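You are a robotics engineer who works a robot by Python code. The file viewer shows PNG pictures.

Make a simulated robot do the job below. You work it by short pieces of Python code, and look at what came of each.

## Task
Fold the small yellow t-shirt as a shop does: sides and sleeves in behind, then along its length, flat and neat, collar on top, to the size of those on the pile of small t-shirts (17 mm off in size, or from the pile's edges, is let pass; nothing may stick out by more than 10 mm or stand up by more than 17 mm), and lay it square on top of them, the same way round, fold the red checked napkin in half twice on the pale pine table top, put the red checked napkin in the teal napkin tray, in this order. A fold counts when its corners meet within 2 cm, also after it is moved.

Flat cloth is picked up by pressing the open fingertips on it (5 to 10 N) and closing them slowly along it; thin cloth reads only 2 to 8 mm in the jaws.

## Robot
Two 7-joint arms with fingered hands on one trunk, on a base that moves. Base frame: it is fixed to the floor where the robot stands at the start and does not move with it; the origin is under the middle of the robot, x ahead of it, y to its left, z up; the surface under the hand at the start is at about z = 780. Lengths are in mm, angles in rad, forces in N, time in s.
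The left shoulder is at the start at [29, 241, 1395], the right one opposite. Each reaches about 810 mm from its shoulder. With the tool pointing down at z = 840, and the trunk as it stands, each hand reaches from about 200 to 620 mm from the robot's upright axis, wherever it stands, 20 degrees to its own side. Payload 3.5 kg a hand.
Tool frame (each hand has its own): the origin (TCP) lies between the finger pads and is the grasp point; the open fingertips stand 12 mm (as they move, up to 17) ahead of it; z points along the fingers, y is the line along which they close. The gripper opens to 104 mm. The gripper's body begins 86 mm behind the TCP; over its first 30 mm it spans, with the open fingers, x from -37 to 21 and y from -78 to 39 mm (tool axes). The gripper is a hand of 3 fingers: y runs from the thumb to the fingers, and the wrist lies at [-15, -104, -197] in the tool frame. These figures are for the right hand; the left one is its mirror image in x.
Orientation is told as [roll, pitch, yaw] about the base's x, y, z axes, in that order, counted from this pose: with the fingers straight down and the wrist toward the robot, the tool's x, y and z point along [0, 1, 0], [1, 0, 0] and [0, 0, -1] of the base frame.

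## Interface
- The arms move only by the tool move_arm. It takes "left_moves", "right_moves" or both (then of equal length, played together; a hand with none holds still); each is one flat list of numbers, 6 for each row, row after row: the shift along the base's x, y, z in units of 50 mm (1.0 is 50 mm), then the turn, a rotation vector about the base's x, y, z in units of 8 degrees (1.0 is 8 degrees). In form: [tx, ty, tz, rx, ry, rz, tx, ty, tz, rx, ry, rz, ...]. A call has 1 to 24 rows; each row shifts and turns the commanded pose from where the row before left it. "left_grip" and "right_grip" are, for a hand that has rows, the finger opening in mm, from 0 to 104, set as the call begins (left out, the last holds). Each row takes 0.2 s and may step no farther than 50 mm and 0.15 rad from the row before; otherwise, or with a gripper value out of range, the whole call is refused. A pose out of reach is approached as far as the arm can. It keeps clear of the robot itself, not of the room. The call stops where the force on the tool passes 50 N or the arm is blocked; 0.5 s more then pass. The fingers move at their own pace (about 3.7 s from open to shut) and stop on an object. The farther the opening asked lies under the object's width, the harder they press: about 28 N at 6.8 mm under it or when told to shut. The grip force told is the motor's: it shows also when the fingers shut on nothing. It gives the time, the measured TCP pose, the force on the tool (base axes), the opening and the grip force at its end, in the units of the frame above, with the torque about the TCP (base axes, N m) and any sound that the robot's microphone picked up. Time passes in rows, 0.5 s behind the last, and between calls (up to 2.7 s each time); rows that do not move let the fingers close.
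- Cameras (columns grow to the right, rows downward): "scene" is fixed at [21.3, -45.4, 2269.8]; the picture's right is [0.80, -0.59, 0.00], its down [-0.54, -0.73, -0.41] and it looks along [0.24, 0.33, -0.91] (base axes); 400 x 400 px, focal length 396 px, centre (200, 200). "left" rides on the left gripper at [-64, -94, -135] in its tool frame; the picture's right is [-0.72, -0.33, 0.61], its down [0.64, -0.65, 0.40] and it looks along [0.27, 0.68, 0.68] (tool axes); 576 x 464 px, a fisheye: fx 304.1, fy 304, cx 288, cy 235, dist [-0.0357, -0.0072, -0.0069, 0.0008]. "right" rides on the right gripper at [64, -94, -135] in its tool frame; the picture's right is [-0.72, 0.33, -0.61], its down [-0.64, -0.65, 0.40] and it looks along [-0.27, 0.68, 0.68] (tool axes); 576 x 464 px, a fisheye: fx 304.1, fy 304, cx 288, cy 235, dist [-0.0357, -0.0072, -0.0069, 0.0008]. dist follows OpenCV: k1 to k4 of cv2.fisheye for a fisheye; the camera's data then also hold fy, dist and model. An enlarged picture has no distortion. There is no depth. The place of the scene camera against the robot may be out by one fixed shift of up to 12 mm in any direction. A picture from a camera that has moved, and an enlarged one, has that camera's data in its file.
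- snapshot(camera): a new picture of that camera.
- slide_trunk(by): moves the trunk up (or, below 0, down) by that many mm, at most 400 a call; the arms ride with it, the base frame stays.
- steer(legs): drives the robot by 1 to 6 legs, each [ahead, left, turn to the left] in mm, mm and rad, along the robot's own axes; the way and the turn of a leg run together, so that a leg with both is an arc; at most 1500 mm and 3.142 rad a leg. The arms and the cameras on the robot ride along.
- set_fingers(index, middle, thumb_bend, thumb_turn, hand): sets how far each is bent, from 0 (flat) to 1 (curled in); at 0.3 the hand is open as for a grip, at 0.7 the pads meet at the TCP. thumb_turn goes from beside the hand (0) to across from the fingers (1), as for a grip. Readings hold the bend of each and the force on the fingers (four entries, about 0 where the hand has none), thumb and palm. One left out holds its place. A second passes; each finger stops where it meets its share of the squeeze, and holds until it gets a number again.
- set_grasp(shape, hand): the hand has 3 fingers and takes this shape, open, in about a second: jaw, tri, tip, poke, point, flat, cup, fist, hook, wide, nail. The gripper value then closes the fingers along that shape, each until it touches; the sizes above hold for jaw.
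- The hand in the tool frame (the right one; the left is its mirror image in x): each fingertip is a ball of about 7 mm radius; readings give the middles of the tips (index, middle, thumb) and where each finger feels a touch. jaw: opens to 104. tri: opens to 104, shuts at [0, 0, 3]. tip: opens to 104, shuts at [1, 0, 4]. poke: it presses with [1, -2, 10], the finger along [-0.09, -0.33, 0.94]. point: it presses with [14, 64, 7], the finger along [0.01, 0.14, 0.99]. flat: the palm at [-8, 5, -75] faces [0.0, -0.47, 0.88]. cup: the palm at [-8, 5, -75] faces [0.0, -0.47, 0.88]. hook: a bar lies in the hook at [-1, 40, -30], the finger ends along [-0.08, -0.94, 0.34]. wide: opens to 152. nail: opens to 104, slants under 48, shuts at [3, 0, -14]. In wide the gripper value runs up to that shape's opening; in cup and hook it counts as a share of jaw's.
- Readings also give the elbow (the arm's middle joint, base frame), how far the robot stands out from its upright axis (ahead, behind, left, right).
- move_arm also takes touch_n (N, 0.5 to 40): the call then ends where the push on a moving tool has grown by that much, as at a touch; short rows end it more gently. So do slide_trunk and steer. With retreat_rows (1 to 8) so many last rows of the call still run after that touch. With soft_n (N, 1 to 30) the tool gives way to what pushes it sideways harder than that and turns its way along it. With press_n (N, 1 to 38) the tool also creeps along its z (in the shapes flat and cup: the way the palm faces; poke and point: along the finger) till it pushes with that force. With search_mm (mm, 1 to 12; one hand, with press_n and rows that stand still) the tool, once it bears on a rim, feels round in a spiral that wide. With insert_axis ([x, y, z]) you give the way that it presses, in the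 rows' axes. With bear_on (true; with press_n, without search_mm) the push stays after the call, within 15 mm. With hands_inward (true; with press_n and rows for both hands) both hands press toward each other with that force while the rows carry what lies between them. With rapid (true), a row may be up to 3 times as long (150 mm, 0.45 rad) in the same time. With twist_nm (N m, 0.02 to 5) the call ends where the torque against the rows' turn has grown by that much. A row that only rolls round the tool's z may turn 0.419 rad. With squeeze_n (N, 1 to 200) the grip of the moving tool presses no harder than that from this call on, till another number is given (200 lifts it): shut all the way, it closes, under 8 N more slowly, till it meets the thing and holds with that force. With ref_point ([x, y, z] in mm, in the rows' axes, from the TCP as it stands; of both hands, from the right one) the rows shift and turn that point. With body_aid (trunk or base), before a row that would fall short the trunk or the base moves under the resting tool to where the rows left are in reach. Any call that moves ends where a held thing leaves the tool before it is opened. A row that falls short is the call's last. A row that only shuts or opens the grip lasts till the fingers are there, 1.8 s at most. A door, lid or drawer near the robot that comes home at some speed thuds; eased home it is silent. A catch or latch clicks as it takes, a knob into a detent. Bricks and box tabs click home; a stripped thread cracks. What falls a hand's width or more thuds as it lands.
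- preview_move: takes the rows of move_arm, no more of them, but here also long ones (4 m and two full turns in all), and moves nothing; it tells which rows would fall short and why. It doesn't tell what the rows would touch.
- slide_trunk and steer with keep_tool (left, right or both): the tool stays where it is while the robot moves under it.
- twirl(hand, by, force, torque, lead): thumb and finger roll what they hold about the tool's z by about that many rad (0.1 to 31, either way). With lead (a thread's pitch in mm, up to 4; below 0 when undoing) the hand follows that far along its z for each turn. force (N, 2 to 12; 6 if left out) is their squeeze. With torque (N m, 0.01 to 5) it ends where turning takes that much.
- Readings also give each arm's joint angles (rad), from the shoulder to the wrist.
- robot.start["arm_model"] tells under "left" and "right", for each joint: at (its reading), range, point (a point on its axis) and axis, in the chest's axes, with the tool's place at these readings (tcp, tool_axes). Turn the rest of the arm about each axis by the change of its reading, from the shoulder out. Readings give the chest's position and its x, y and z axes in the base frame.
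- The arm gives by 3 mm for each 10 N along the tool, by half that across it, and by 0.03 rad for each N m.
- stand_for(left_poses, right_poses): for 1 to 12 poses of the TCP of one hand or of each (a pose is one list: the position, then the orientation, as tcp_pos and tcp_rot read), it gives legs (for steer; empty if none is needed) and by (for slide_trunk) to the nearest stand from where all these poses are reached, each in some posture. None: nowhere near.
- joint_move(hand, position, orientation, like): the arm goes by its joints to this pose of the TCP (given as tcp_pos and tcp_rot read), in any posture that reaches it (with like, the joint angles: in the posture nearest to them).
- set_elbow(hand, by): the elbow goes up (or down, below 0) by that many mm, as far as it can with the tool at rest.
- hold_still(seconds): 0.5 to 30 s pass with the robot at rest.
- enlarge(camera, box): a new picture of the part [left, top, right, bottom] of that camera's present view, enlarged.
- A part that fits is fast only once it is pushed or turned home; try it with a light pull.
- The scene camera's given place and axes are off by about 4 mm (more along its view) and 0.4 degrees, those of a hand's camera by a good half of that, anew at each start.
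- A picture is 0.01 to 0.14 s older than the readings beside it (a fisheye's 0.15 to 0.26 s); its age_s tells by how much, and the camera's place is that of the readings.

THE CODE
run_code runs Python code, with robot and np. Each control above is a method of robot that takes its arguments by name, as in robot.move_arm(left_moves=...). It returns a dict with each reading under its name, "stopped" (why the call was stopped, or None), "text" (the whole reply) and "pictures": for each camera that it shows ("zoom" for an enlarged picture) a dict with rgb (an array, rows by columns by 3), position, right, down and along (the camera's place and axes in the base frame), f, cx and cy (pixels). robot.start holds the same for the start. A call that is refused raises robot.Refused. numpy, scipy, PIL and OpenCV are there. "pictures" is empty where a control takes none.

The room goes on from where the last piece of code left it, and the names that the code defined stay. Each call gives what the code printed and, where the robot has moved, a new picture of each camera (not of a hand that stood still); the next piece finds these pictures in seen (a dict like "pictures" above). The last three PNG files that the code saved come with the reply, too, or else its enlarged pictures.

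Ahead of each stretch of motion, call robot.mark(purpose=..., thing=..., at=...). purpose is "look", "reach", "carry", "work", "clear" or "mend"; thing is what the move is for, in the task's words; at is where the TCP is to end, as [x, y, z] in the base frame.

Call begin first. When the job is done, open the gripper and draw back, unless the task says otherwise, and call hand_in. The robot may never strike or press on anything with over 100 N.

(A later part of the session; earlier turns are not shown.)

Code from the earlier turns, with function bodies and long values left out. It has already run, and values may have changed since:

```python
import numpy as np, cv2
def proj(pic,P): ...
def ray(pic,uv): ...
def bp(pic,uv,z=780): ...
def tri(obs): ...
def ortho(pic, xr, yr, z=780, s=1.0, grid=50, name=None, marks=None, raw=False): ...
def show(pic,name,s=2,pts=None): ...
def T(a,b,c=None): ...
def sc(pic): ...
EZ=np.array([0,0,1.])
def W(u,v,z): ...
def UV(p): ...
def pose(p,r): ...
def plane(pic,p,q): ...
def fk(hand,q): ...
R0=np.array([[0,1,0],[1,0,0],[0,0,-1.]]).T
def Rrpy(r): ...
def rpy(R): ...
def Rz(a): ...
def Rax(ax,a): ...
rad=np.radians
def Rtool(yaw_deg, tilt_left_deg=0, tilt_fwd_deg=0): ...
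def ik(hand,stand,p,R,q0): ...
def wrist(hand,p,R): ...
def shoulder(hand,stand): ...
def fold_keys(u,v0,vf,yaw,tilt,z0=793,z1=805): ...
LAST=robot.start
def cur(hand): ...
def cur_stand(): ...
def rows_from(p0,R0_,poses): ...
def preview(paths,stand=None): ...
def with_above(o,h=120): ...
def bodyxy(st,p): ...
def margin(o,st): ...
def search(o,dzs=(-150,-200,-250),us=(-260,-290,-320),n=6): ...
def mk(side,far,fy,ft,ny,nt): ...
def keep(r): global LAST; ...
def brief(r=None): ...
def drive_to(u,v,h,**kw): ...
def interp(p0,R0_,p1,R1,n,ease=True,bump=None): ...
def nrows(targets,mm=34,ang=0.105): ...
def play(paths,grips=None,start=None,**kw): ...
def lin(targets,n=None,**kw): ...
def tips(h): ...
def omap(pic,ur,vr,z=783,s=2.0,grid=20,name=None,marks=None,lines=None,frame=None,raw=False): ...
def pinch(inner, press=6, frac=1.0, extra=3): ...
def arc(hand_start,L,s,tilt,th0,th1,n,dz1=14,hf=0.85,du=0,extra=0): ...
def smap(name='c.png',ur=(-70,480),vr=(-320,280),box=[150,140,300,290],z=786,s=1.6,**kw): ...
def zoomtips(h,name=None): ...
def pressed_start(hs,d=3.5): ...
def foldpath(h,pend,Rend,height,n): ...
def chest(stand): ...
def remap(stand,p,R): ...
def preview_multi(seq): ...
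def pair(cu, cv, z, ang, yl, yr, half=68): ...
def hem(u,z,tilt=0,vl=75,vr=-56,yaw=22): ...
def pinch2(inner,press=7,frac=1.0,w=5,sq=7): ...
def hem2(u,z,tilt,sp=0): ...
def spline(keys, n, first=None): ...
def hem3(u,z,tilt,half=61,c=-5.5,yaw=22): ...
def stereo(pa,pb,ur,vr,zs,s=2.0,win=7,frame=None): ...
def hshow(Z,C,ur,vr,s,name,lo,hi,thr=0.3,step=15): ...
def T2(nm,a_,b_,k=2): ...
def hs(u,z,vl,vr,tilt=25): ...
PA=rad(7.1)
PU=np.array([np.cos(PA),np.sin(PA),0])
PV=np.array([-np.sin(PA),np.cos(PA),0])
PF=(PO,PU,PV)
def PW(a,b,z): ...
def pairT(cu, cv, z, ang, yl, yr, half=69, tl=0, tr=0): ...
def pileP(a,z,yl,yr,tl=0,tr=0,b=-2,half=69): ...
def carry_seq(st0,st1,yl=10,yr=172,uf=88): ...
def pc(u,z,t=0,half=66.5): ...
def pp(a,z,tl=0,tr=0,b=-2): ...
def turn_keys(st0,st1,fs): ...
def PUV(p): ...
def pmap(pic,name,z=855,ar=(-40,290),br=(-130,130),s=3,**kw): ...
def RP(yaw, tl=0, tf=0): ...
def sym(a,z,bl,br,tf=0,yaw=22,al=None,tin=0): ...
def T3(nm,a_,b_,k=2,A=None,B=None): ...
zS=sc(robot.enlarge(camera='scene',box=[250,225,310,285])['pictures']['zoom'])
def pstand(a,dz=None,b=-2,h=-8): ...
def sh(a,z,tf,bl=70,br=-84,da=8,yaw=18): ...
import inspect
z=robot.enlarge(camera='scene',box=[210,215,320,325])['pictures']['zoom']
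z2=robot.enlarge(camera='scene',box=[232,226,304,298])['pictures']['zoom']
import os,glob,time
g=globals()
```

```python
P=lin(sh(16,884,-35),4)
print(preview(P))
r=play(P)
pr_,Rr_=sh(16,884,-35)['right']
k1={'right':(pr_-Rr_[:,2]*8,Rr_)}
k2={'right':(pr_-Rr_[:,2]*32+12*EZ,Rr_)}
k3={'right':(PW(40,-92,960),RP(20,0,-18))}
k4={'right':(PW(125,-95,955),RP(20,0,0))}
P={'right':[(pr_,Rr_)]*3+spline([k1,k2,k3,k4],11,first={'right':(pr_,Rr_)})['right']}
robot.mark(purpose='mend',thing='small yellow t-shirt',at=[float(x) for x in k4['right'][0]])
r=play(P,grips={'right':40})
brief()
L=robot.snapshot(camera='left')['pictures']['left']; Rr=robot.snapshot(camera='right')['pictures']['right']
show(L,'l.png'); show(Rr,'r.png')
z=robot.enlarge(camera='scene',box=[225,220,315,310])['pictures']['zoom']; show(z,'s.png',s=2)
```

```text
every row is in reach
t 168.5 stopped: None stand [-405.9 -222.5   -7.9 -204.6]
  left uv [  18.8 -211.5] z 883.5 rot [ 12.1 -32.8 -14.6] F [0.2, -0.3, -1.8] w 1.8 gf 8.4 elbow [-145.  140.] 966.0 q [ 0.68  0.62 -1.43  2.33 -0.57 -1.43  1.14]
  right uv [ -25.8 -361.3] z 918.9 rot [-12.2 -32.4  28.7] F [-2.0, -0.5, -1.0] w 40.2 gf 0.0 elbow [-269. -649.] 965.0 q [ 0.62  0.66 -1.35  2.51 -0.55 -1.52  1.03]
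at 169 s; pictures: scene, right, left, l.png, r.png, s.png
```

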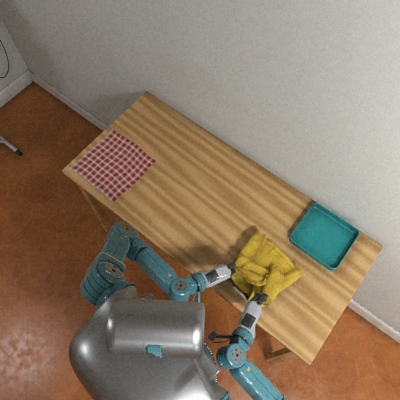

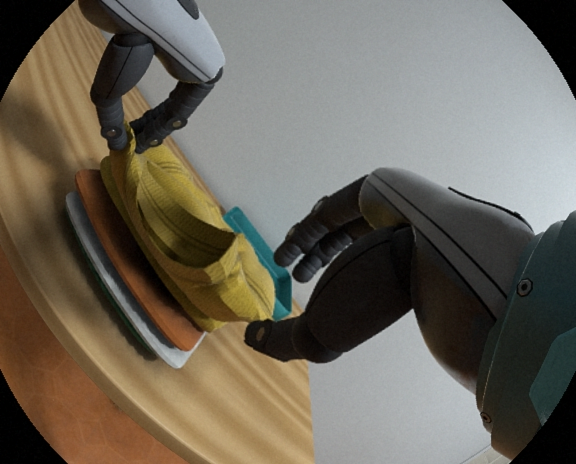

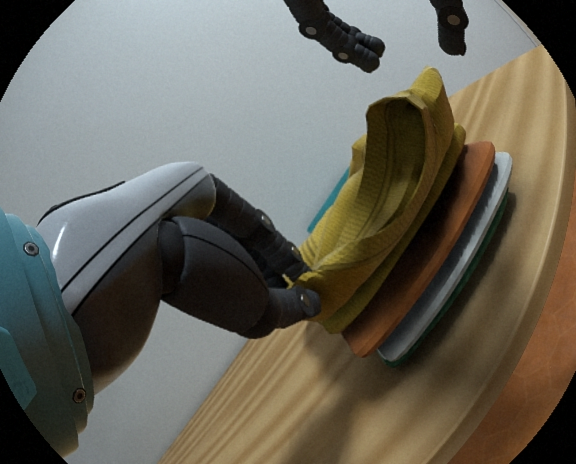

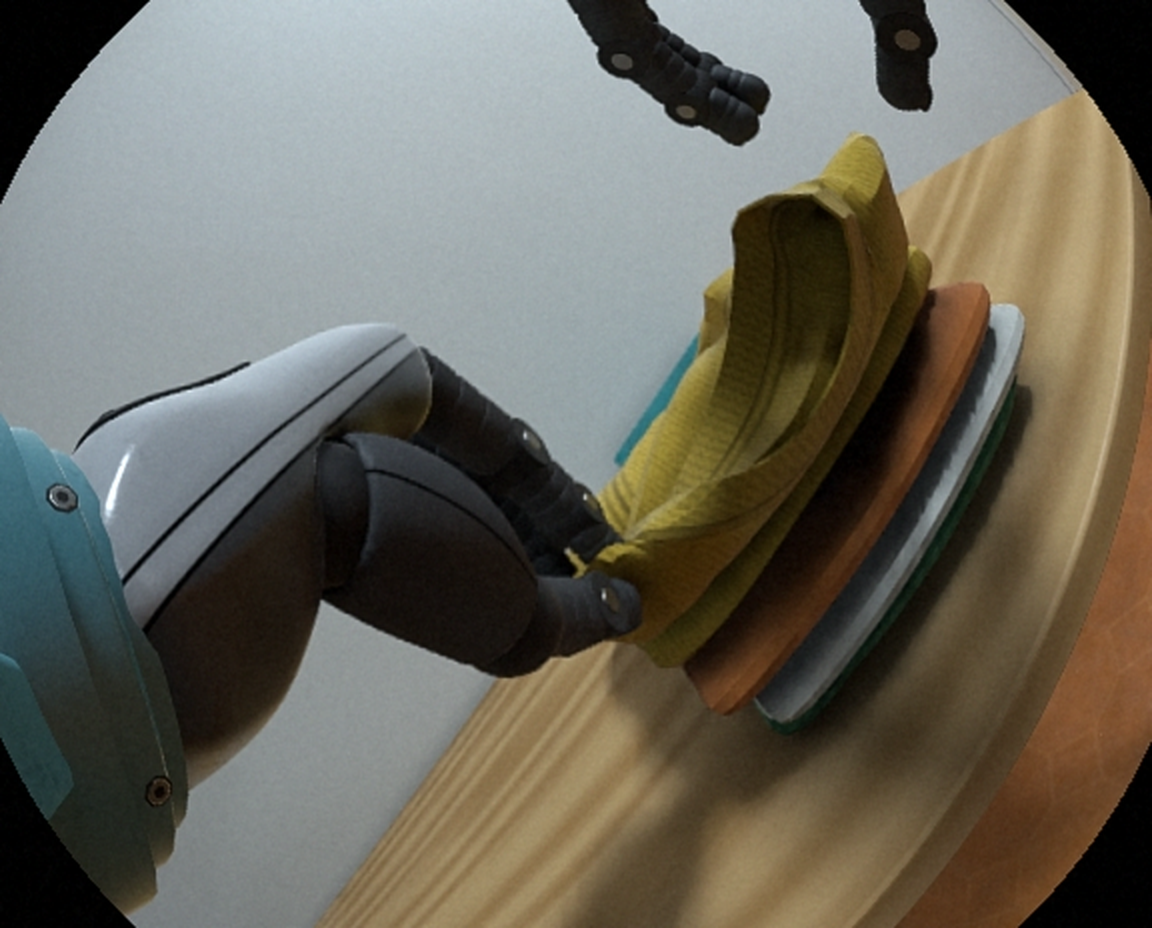

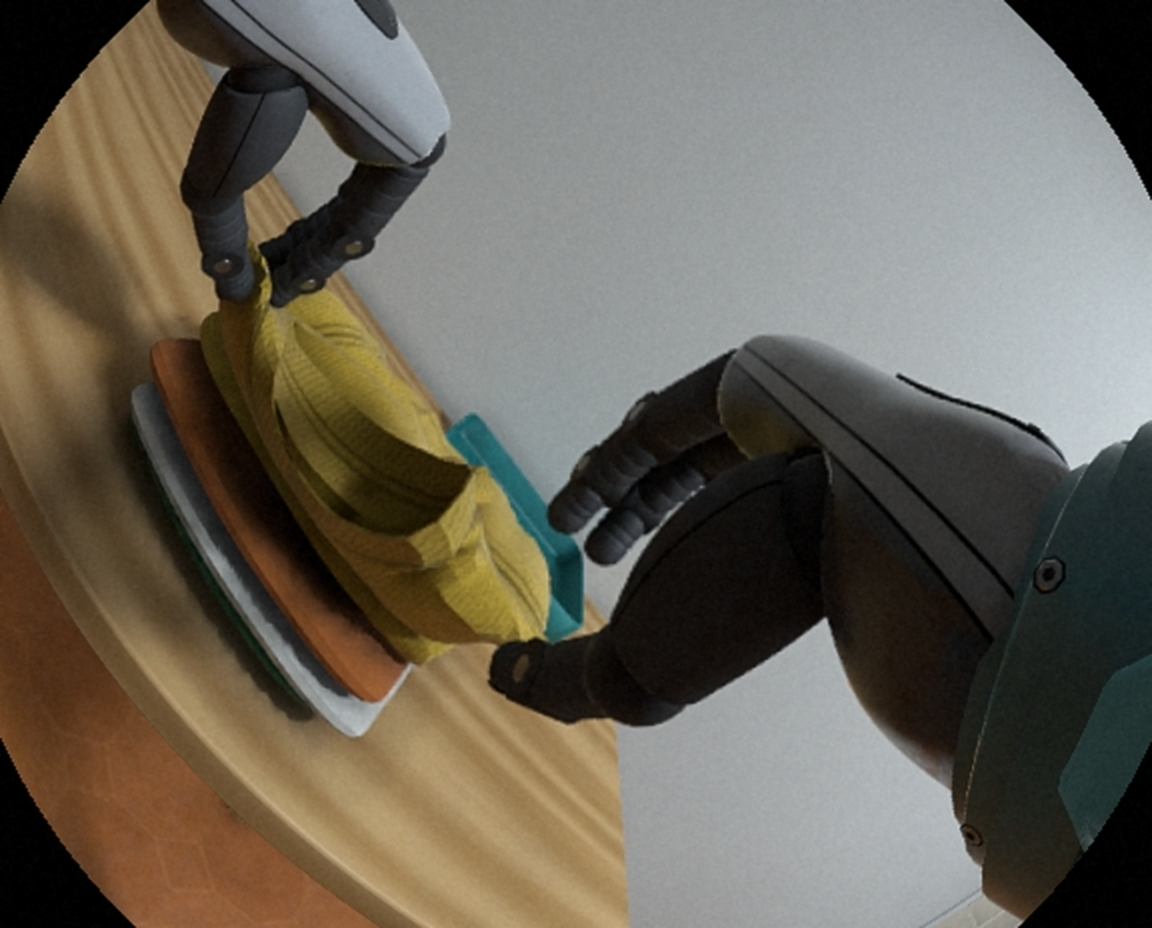

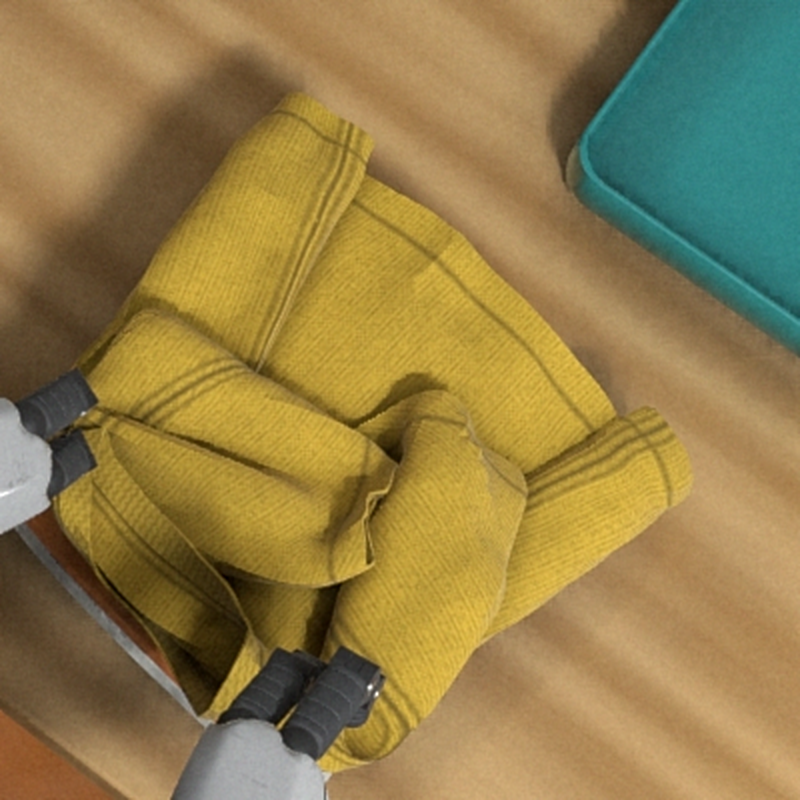

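```python
print(r['text'][:1800])
pmap(sc(z),'m.png',z=870,ar=(-40,250),br=(-140,140))
print([ (PUV(p).round(0),round(p[2])) for p,_ in P['right']])
```

```text
clock: 168.5
left_tcp_pos: [331.2, 168.2, 883.5]
left_tcp_rot: [0.211, -0.572, -0.255]
left_contact_force: [0.2, -0.3, -1.8]
left_moment: [-0.05, -0.25, 0.05]
left_gripper_width: 1.8
left_grip_force: 8.4
left_shape: jaw
left_bend: [0.7, 0.7, 0.68, 1.0]
left_finger forces: [0.1, 0.1, 0.0, 0.1, 0.1, 0.0]
left_fingertips: [[-5.9, 7.3, 4.1], [10.8, 4.2, 3.6], [-1.1, -8.9, 2.6]]
left_joint angles: [0.681, 0.625, -1.431, 2.334, -0.569, -1.426, 1.145]
left_elbow: [81.0, 465.0, 966.0]
right_tcp_pos: [327.2, 11.9, 918.9]
right_tcp_rot: [-0.213, -0.566, 0.501]
right_contact_force: [-2.0, -0.5, -1.0]
right_moment: [0.14, -0.26, -0.08]
right_gripper_width: 40.2
right_grip_force: 0.0
right_shape: jaw
right_bend: [0.55, 0.55, 0.56, 1.0]
right_finger forces: [0.0, 0.1, 0.1, 0.0, 0.1, 0.0]
right_fingertips: [[5.9, 26.5, 4.0], [-10.5, 27.0, 4.6], [0.2, -28.1, 3.3]]
right_joint angles: [0.616, 0.665, -1.354, 2.51, -0.553, -1.517, 1.026]
right_elbow: [167.0, -329.0, 965.0]
right hand out of reach, approached as far as the arm can: row 5 (row 5: joint 4 at its end (1 is at the shoulder); short by 8.0 mm and 0.0 rad)
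right joints allow a turn about the tool's z of: [0.0, 0.0]
trunk travel left (down, up): [-285.0, 469.0]
robot x, y, heading: [-75.9, 47.0, 0.126]
stands out: [450.0, 240.0, 460.0, 470.0]
chest position: [-25.5, 53.9, 1191.0]
chest axes: [[0.9821, 0.1262, -0.1396], [-0.1275, 0.9918, 0.0], [0.1385, 0.0178, 0.9902]]
[(array([  8., -84.]), 884), (array([  8., -84.]), 884), (array([  8., -84.]), 884), (array([ -4., -84.]), 905), (array([-10., -84.]), 926), (array([ -4., -86.]), 939), (array([ 10., -88.]), 951), (array([ 27., -90.]), 958), (array([ 44., -93.]), 960), (array([ 61., -94.]), 960), (array([ 79., -95.]), 959), (array([ 96., -95.]), 958), (array([111., -95.]), 957), (array([125., -95.]), 955)]
at 169 s; pictures: m.png
```

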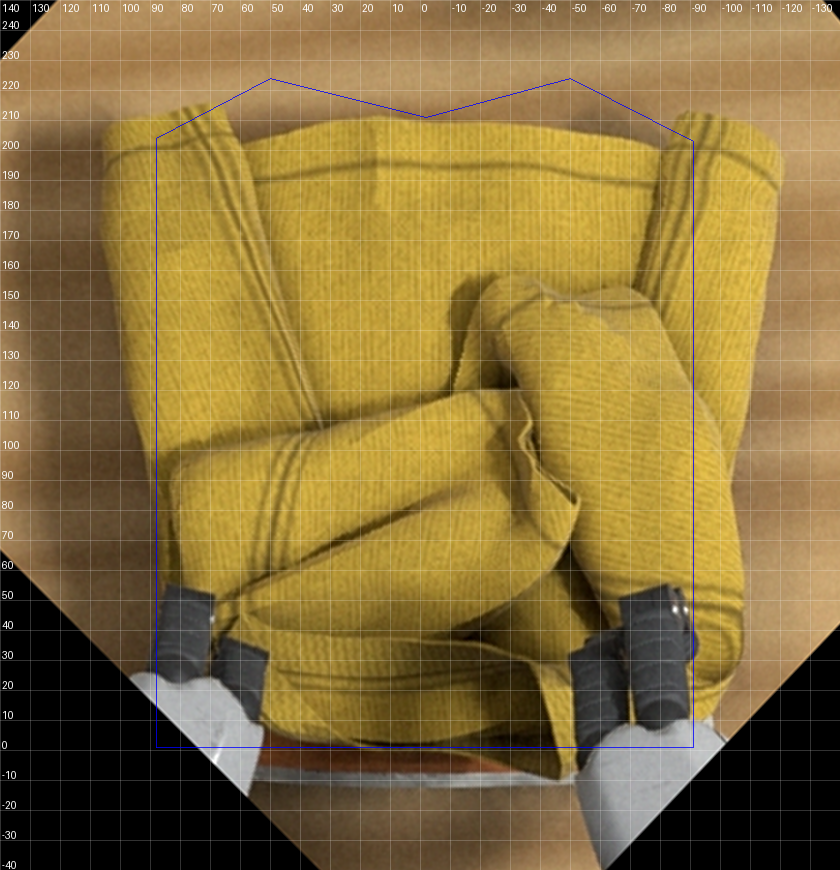

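```python
k3={'right':(PW(35,-92,945),RP(20,0,-18))}
k4={'right':(PW(125,-95,950),RP(20,0,0))}
P=spline([k3,k4],7)
t=preview(P); print(t)
if 'every row' in t:
    r=play(P)
    brief()
    L=robot.snapshot(camera='left')['pictures']['left']; Rr=robot.snapshot(camera='right')['pictures']['right']
    show(Rr,'r.png'); pmap(Rr,'a.png',z=850,ar=(-20,250),br=(-140,140))
    z=robot.enlarge(camera='scene',box=[225,220,315,310])['pictures']['zoom']; show(z,'s.png',s=2)
```

```text
right hand would fall short: row 1 (row 1: joint 4 at its end (1 is at the shoulder); short by 11.0 mm and 0.07 rad; another posture of the arm reaches the last pose; with body_aid the robot looks for a place from which the rows are in reach)
at 169 s; pictures: scene
```

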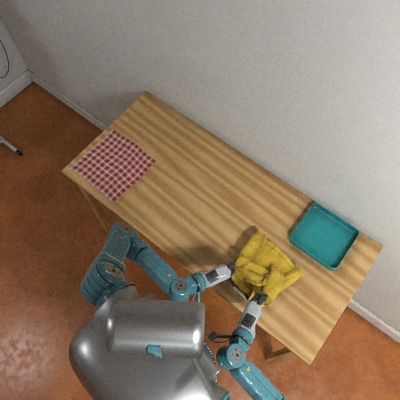

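```python
k2={'right':(PW(5,-100,927),RP(19,0,-30))}
k3={'right':(PW(55,-104,942),RP(20,0,-17))}
k4={'right':(PW(125,-95,950),RP(20,0,0))}
P=spline([k2,k3,k4],7)
t=preview(P); print(t)
if 'every row' in t:
    r=play(P)
    brief()
    L=robot.snapshot(camera='left')['pictures']['left']; Rr=robot.snapshot(camera='right')['pictures']['right']
    show(Rr,'r.png'); pmap(Rr,'a.png',z=850,ar=(-20,250),br=(-140,140))
    z=robot.enlarge(camera='scene',box=[225,220,315,310])['pictures']['zoom']; show(z,'s.png',s=2)
```

```text
right hand would fall short: row 1 (row 1: joint 4 at its end (1 is at the shoulder); short by 17.0 mm and 0.052 rad; another posture of the arm reaches the last pose; with body_aid the robot looks for a place from which the rows are in reach)
at 169 s; pictures: scene
```

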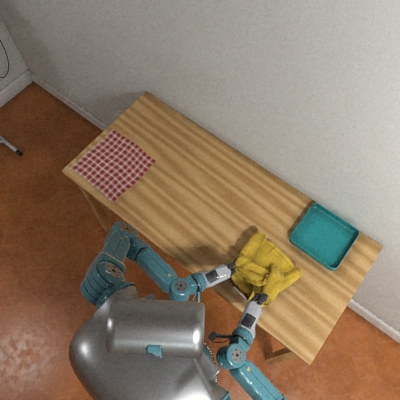

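```python
p0,R0_=cur('right'); print(PUV(p0),p0[2])
print(robot.start['arm_model']['right'].keys() if isinstance(robot.start['arm_model']['right'],dict) else robot.start['arm_model']['right'])
for nm,d in [('fwd',PU*15),('down',-EZ*15),('fwd-down',PU*12-EZ*8),('left',PV*15),('right',-PV*15),('zero',PU*0),('fwd40',PU*40)]:
    print(nm,preview({'right':[(p0+d,R0_)]})[:200])
```

```text
[ -7.21942199 -83.8506407 ] 918.9
dict_keys(['at', 'range', 'point', 'axis', 'slides', 'tcp', 'tool_axes'])
fwd every row is in reach
down every row is in reach
fwd-down every row is in reach
left every row is in reach
right right hand would fall short: row 1 (row 1: joint 4 at its end (1 is at the shoulder); short by 13.0 mm and 0.0 rad; the last pose is in reach with the trunk moved by 50.0 mm; with body_aid the robot l
zero every row is in reach
fwd40 every row is in reach
at 169 s; pictures: scene
```

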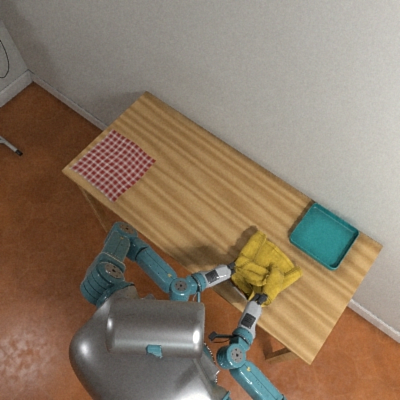

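```python
k2={'right':(PW(22,-84,925),RP(18,0,-33))}
k3={'right':(PW(70,-88,942),RP(20,0,-18))}
k4={'right':(PW(125,-95,950),RP(20,0,0))}
P=spline([k2,k3,k4],7)
t=preview(P); print(t)
if 'every row' in t:
    r=play(P)
    brief()
    L=robot.snapshot(camera='left')['pictures']['left']; Rr=robot.snapshot(camera='right')['pictures']['right']
    show(Rr,'r.png'); pmap(Rr,'a.png',z=850,ar=(-20,250),br=(-140,140))
    z=robot.enlarge(camera='scene',box=[225,220,315,310])['pictures']['zoom']; show(z,'s.png',s=2)
```

```text
every row is in reach
t 170.3 stopped: None stand [-405.9 -222.5   -7.9 -204.8]
  left uv [  18.8 -211.5] z 883.3 rot [ 12.1 -32.8 -14.6] F [-0.1, 0.2, -2.1] w 1.8 gf 8.7 elbow [-145.  140.] 966.0 q [ 0.68  0.62 -1.43  2.33 -0.57 -1.43  1.14]
  right uv [ 104.1 -391.2] z 950.2 rot [ 0.3  0.3 27.4] F [0.2, -0.1, -0.1] w 40.2 gf 0.1 elbow [-155. -634.] 1047.0 q [ 1.1   0.53 -0.94  1.92  0.71 -1.5   0.71]
at 170 s; pictures: scene, right, r.png, a.png, s.png
```

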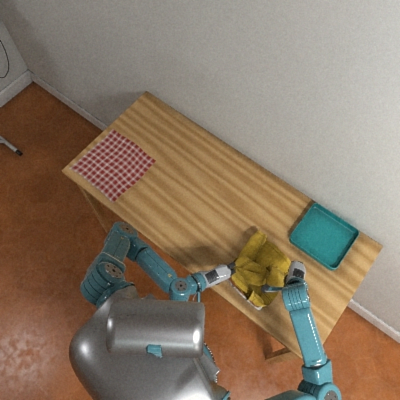

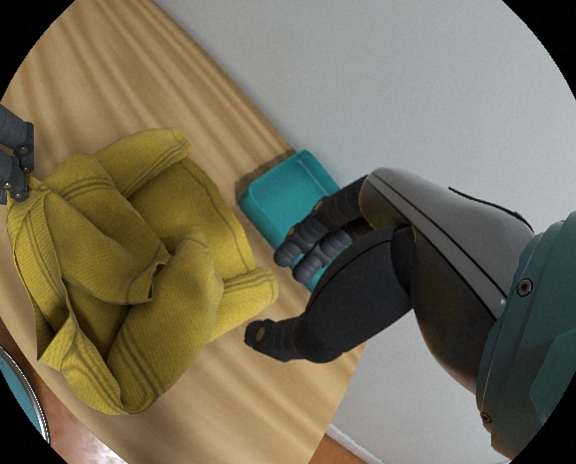

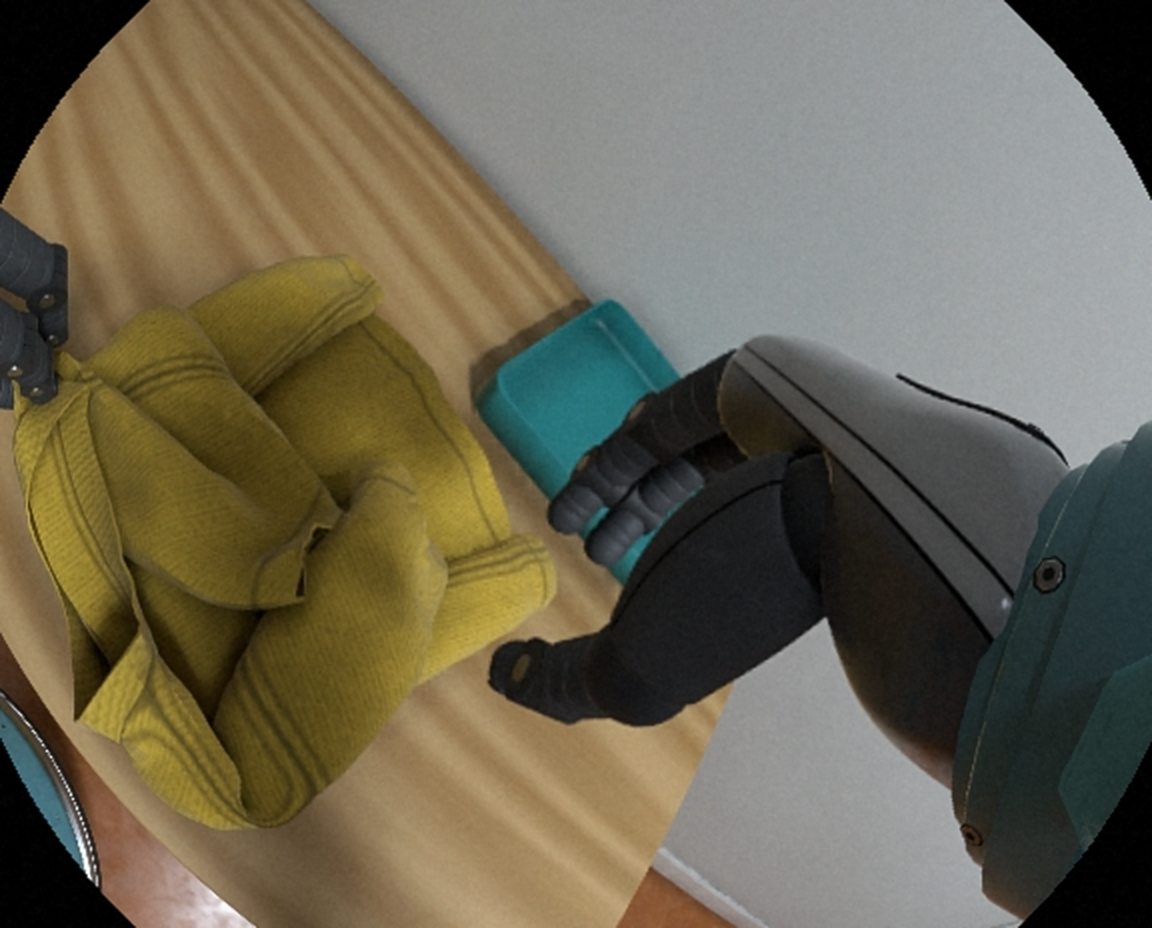

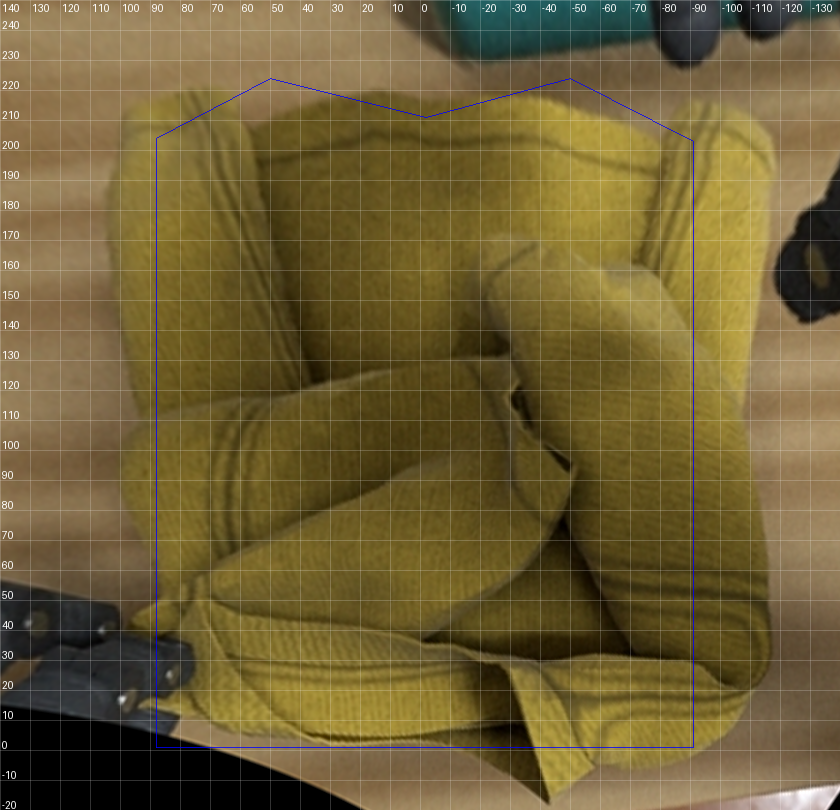

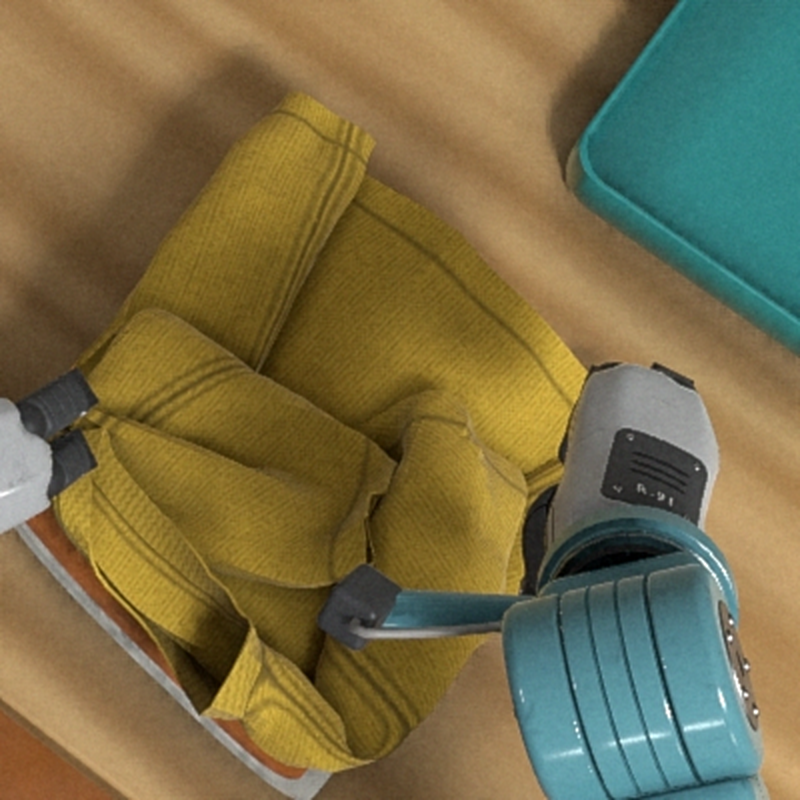

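```python
zA=robot.enlarge(camera='right',box=[0,110,310,420])['pictures']['zoom']; RA=Rr
P=lin({'right':(PW(146,-62,918),RP(20,0,0))},3)
r=play(P)
zB=robot.enlarge(camera='right',box=[0,130,330,460])['pictures']['zoom']; RB=robot.snapshot(camera='right')['pictures']['right']
brief()
def sweep(A,B,ar,br,zs,s=1.5,win=13,frame=None):
    frame=frame or PF; best=None; sc_=[]
    for zz in zs:
        ims=[]
        for pic in (A,B):
            im=omap(pic,ar,br,z=zz,s=s,frame=frame,raw=True).astype(np.float32)
            g_=np.log(im.sum(2)+20); g_=cv2.GaussianBlur(g_,(0,0),0.8)-cv2.GaussianBlur(g_,(0,0),5); ims.append(g_)
        f=lambda x:cv2.GaussianBlur(x,(0,0),win/2.5)
        sc_.append(f(ims[0]*ims[1])/np.sqrt(f(ims[0]**2)*f(ims[1]**2)+1e-10))
    sc_=np.array(sc_); i=sc_.argmax(0)
    return np.asarray(zs)[i],sc_.max(0)
def htable(Hm,Cm,ar,br,s=1.5,step=10,thr=0.6):
    bs=np.arange(br[1]-5,br[0],-step); print('    '+''.join('%5d'%b for b in bs))
    for a in np.arange(ar[1]-5,ar[0],-step):
        row=''
        for b in bs:
            i=int((ar[1]-a)*s); j=int((br[1]-b)*s); hh=Hm[max(i-4,0):i+5,max(j-4,0):j+5]; cc=Cm[max(i-4,0):i+5,max(j-4,0):j+5]
            row+='%5d'%np.median(hh[cc>thr]) if (cc>thr).mean()>0.4 else '    .'
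        print('%4d'%a+row)
ar,br=(-5,225),(-125,115)
Hm,Cm=sweep(zA,zB,ar,br,np.arange(820,912,1.0)); htable(Hm,Cm,ar,br)
show(zA,'a.png'); show(zB,'b.png')
```

```text
t 171.4 stopped: None stand [-405.9 -222.5   -7.9 -204.8]
  left uv [  18.6 -211.6] z 883.5 rot [ 12.1 -32.8 -14.6] F [0.1, -0.2, -2.3] w 1.8 gf 9.0 elbow [-145.  140.] 966.0 q [ 0.68  0.62 -1.43  2.33 -0.57 -1.43  1.14]
  right uv [ 129.1 -360.5] z 917.0 rot [ 0.1 -0.2 26.9] F [0.6, -1.0, -0.7] w 40.2 gf 0.0 elbow [-144. -602.] 1034.0 q [ 1.09  0.42 -1.01  1.78  0.61 -1.42  0.71]
      110  100   90   80   70   60   50   40   30   20   10    0  -10  -20  -30  -40  -50  -60  -70  -80  -90 -100 -110 -120
 220  875  874  821  823  821  874  876  877  877  859  847  850  845  858  866  845  843  843  837  827  837    .    .    .
 210  881  881  825  827  820  820  881  863  866  867  846  845  849  849  872  852  843  845  837  831  840    .    .    .
 200  857  869  826  829  826  823  889  877  875  875  856  852  854  857  857  851  845  845  834  833  843    .    .    .
 190  860  868  826  828  828  823  831  863  884  883  886  861  861  867  865  838  836  850  834  835    .    .    .    .
 180  864  872  880  827  829  826  826    .  877  892  892  833  868  876  875    .    .  835  835    .    .    .    .    .
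 170  872  877  884  825  829  830  825    .  881  904  897  833  836  885  886    .    .    .  836    .    .    .    .    .
 160  887  885  890  897  828  831  826  832    .  898  901  833  844  851    .    .    .    .  841  833  835    .    .    .
 150  897  897  895  902  909  833  828  832    .    .  911  843  845  859  869  869    .    .    .  840    .    .  834  833
 140  903  908  901  906  911  832  832  835    .    .    .    .    .    .    .    .    .    .    .    .    .    .  837  836
 130  909  910  903  911  911    .    .    .    .    .    .    .    .    .    .    .    .    .    .    .    .    .    .  852
 120  908  910  911  911  911    .    .    .    .    .    .    .    .  880  874    .    .    .    .    .    .    .    .    .
 110  908  909  911  911  820    .    .    .    .    .  887  896  890  893    .  876  866    .    .    .    .    .    .    .
 100  843  851    .    .    .    .    .  901  888  889  892  900  911  902  866  870  875  856    .    .    .    .    .    .
  90  893  857  868    .    .    .  879  880  911  900  905  905  875    .  869  870    .    .    .    .    .    .  873    .
  80  855  865    .  885    .  871  874  877    .    .  890  887  886    .  875  870    .    .    .    .    .    .  875    .
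  70  828    .  837    .  860  867  871    .  889  894  897  894  895    .    .    .  886  887    .    .    .    .  874  872
  60  833  849  851    .    .  883    .    .  891  894  897  900    .    .    .  887  886  857    .    .    .  820  874  873
  50    .    .    .    .  880  882    .  889  895    .    .    .    .  895  892  887  834  855  911  911  820    .    .  875
  40    .    .    .    .  881  883    .  893  894  895  899  907  911  906  884  877  871    .  853  911    .    .  876  875
  30    .    .    .  820  832  881  885    .  889  892  898  909    .  908  911  906  904  911  911  911    .    .  878    .
  20    .    .    .    .    .    .  883    .  883  884  882  881  880    .    .  896    .  911  911    .    .    .    .    .
  10    .    .    .    .    .    .  888  898    .  878  876  873  873  870  870  898  899    .  875  911    .    .    .    .
   0    .    .    .    .  893  878    .    .  911  879  876  873  873  870  870  897  898    .    .    .    .    .  867  860
at 172 s; pictures: scene, right, a.png, b.png
```

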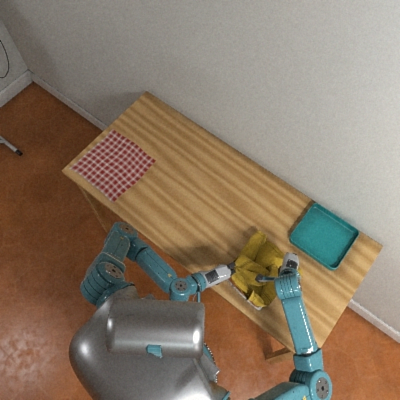

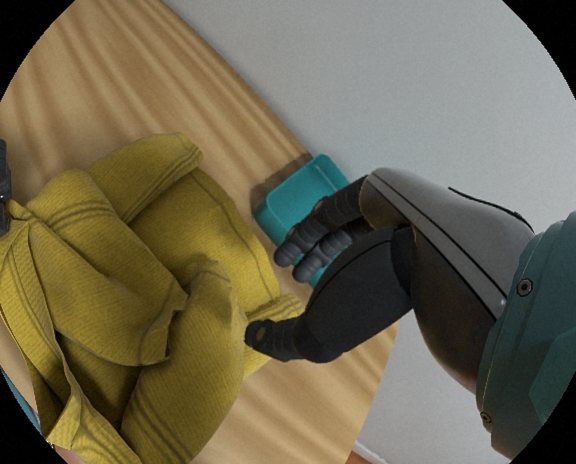

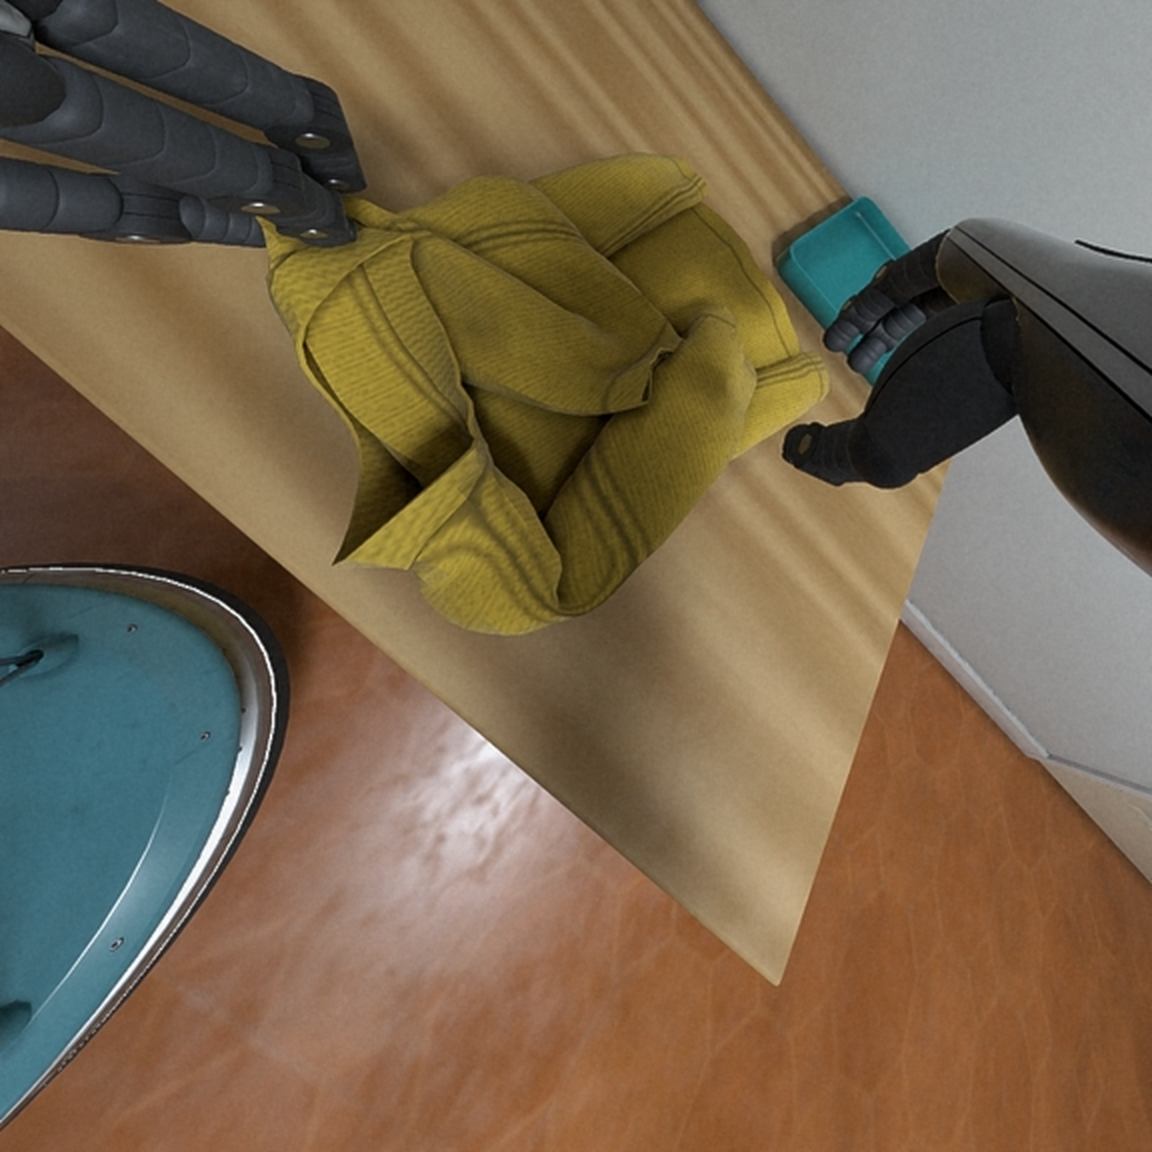

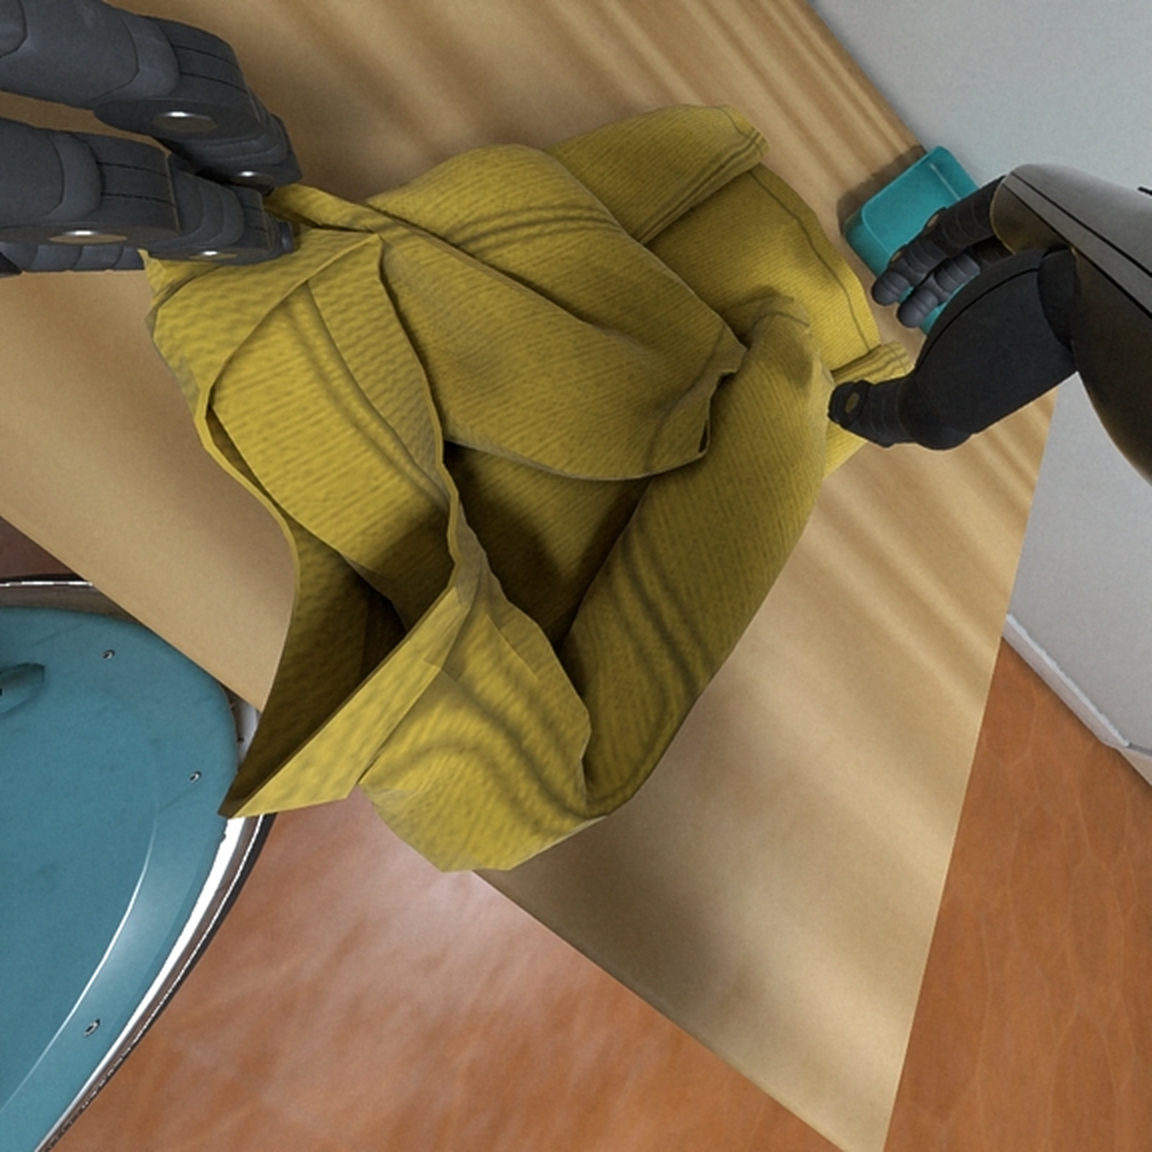

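```python
T3('cuff top',(737,322),(808,318))
T3('cuff left',(713,309),(778,295))
T3('left cuff corner',(649,402),(706,455))
T3('left cuff 2',(680,345),(742,366))
T3('collar tip R',(334,564),(220,814))
T3('hemflap L corner',(707,182),(767,146))
T3('hemflap R corner',(810,353),(886,343))
zz=robot.enlarge(camera='right',box=[160,230,310,380])['pictures']['zoom']; show(zz,'a.png')
z=robot.enlarge(camera='scene',box=[240,235,310,305])['pictures']['zoom']; show(z,'s.png',s=2)
```

```text
cuff top [169.8 -37.5] 851.7 [0.8 0.8]
cuff left [182.  -15.2] 818.8 [0.5 0.5]
left cuff corner [ 79.7 -54.7] 890.6 [1.6 1.6]
left cuff 2 [110.7 -37.3] 883.1 [1.7 1.7]
collar tip R [-12.5 -47.1] 894.7 [0.8 0.8]
hemflap L corner [212.3  64.8] 859.8 [1.2 1.2]
hemflap R corner [242.7 -88.9] 809.5 [0.8 0.8]
at 172 s; pictures: a.png, s.png
```

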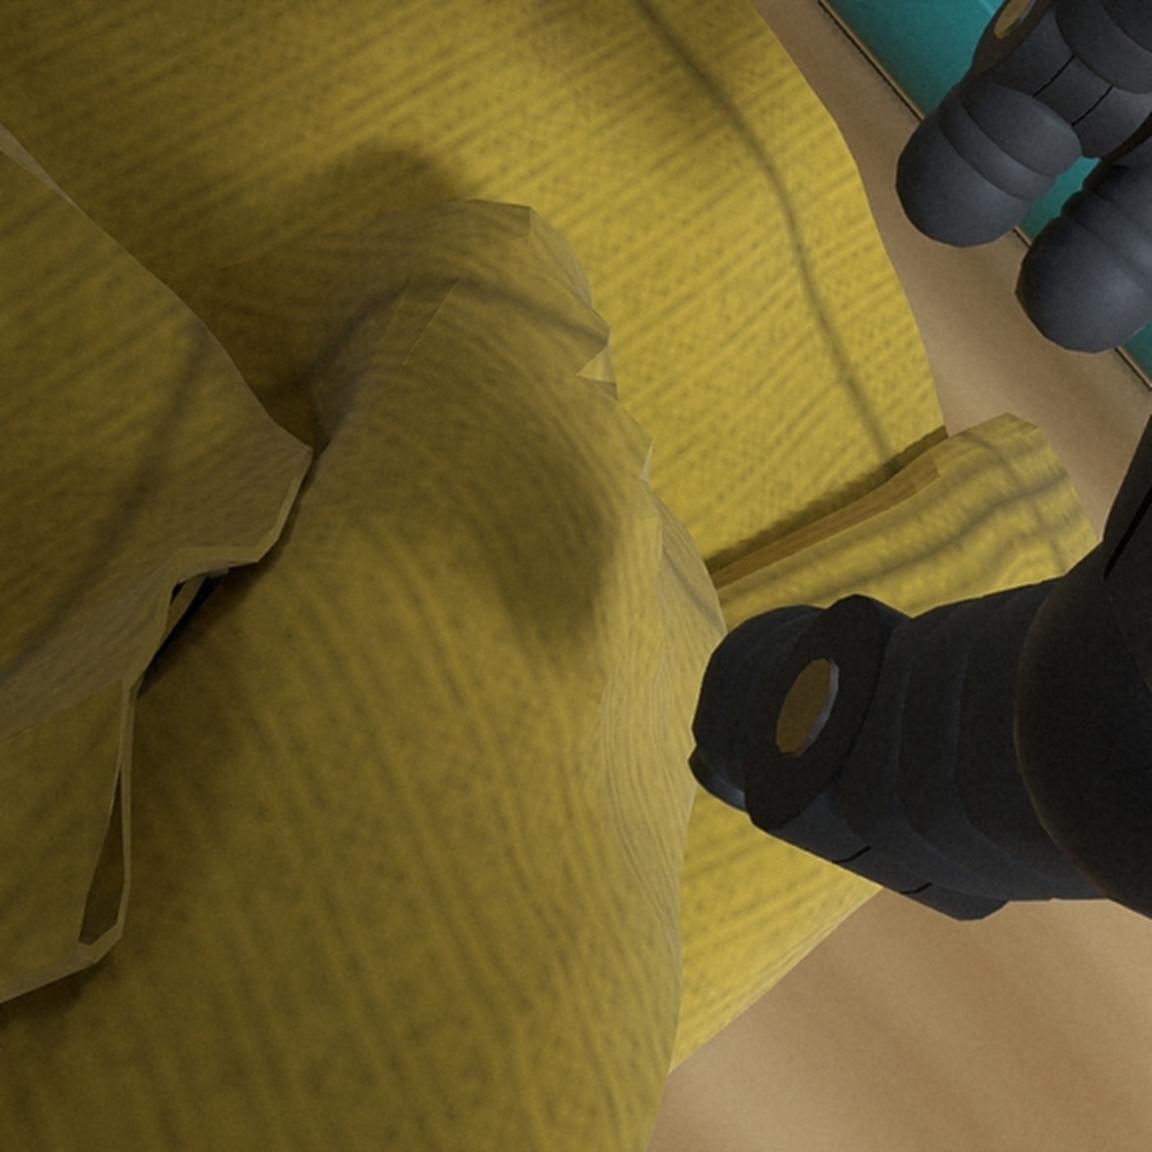

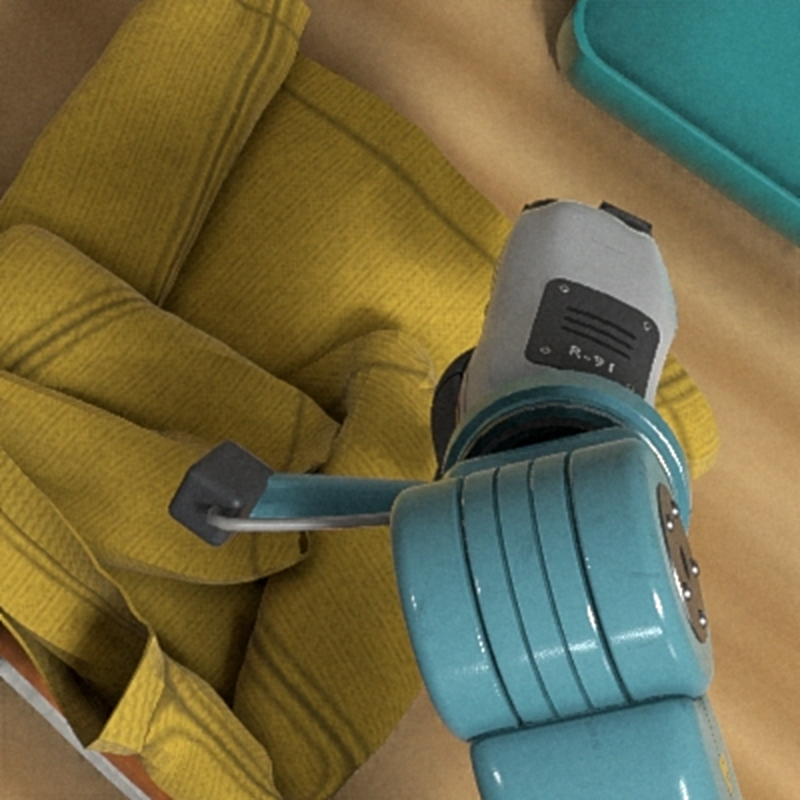

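```python
robot.mark(purpose='mend',thing='small yellow t-shirt',at=[float(x) for x in PW(150,-62,862)])
Rg=Rz(PA+rad(20))@Rax(np.array([0,1.,0]),rad(15))@R0
P=spline([{'right':(PW(155,-60,890),Rg)},{'right':(PW(150,-62,862),Rg)}],5)
print(preview(P))
r=play(P); print(LAST['right_contact_force'],LAST['right_finger forces'],[(PUV(t).round(0),round(t[2])) for t in tips('right')])
zoomtips('right','a.png')
r=keep(robot.move_arm(right_moves=[0]*6*5,right_grip=0,squeeze_n=8))
brief(); print(LAST['right_finger forces'])
zoomtips('right','b.png')
```

```text
every row is in reach
[1.7, 0.6, 0.0] [0.1, 0.1, 0.0, 0.0, 0.0, 0.1] [(array([171., -48.]), 851), (array([177., -63.]), 851), (array([123., -71.]), 866)]
t 176.6 stopped: None stand [-405.9 -222.5   -7.9 -204.8]
  left uv [  18.8 -211.5] z 883.5 rot [ 12.1 -32.8 -14.6] F [-0.1, 0.0, -2.2] w 1.8 gf 9.2 elbow [-145.  140.] 966.0 q [ 0.68  0.62 -1.43  2.33 -0.57 -1.43  1.14]
  right uv [ 132.6 -361.6] z 862.4 rot [-0.3 14.7 27.1] F [1.8, 0.5, -0.2] w 0.0 gf 7.6 elbow [-125. -566.] 1036.0 q [ 1.12  0.29 -1.04  1.44  0.74 -1.46  0.57]
[0.1, 0.0, 0.0, 0.0, 0.0, 0.1]
at 177 s; pictures: scene, right, a.png, b.png
```

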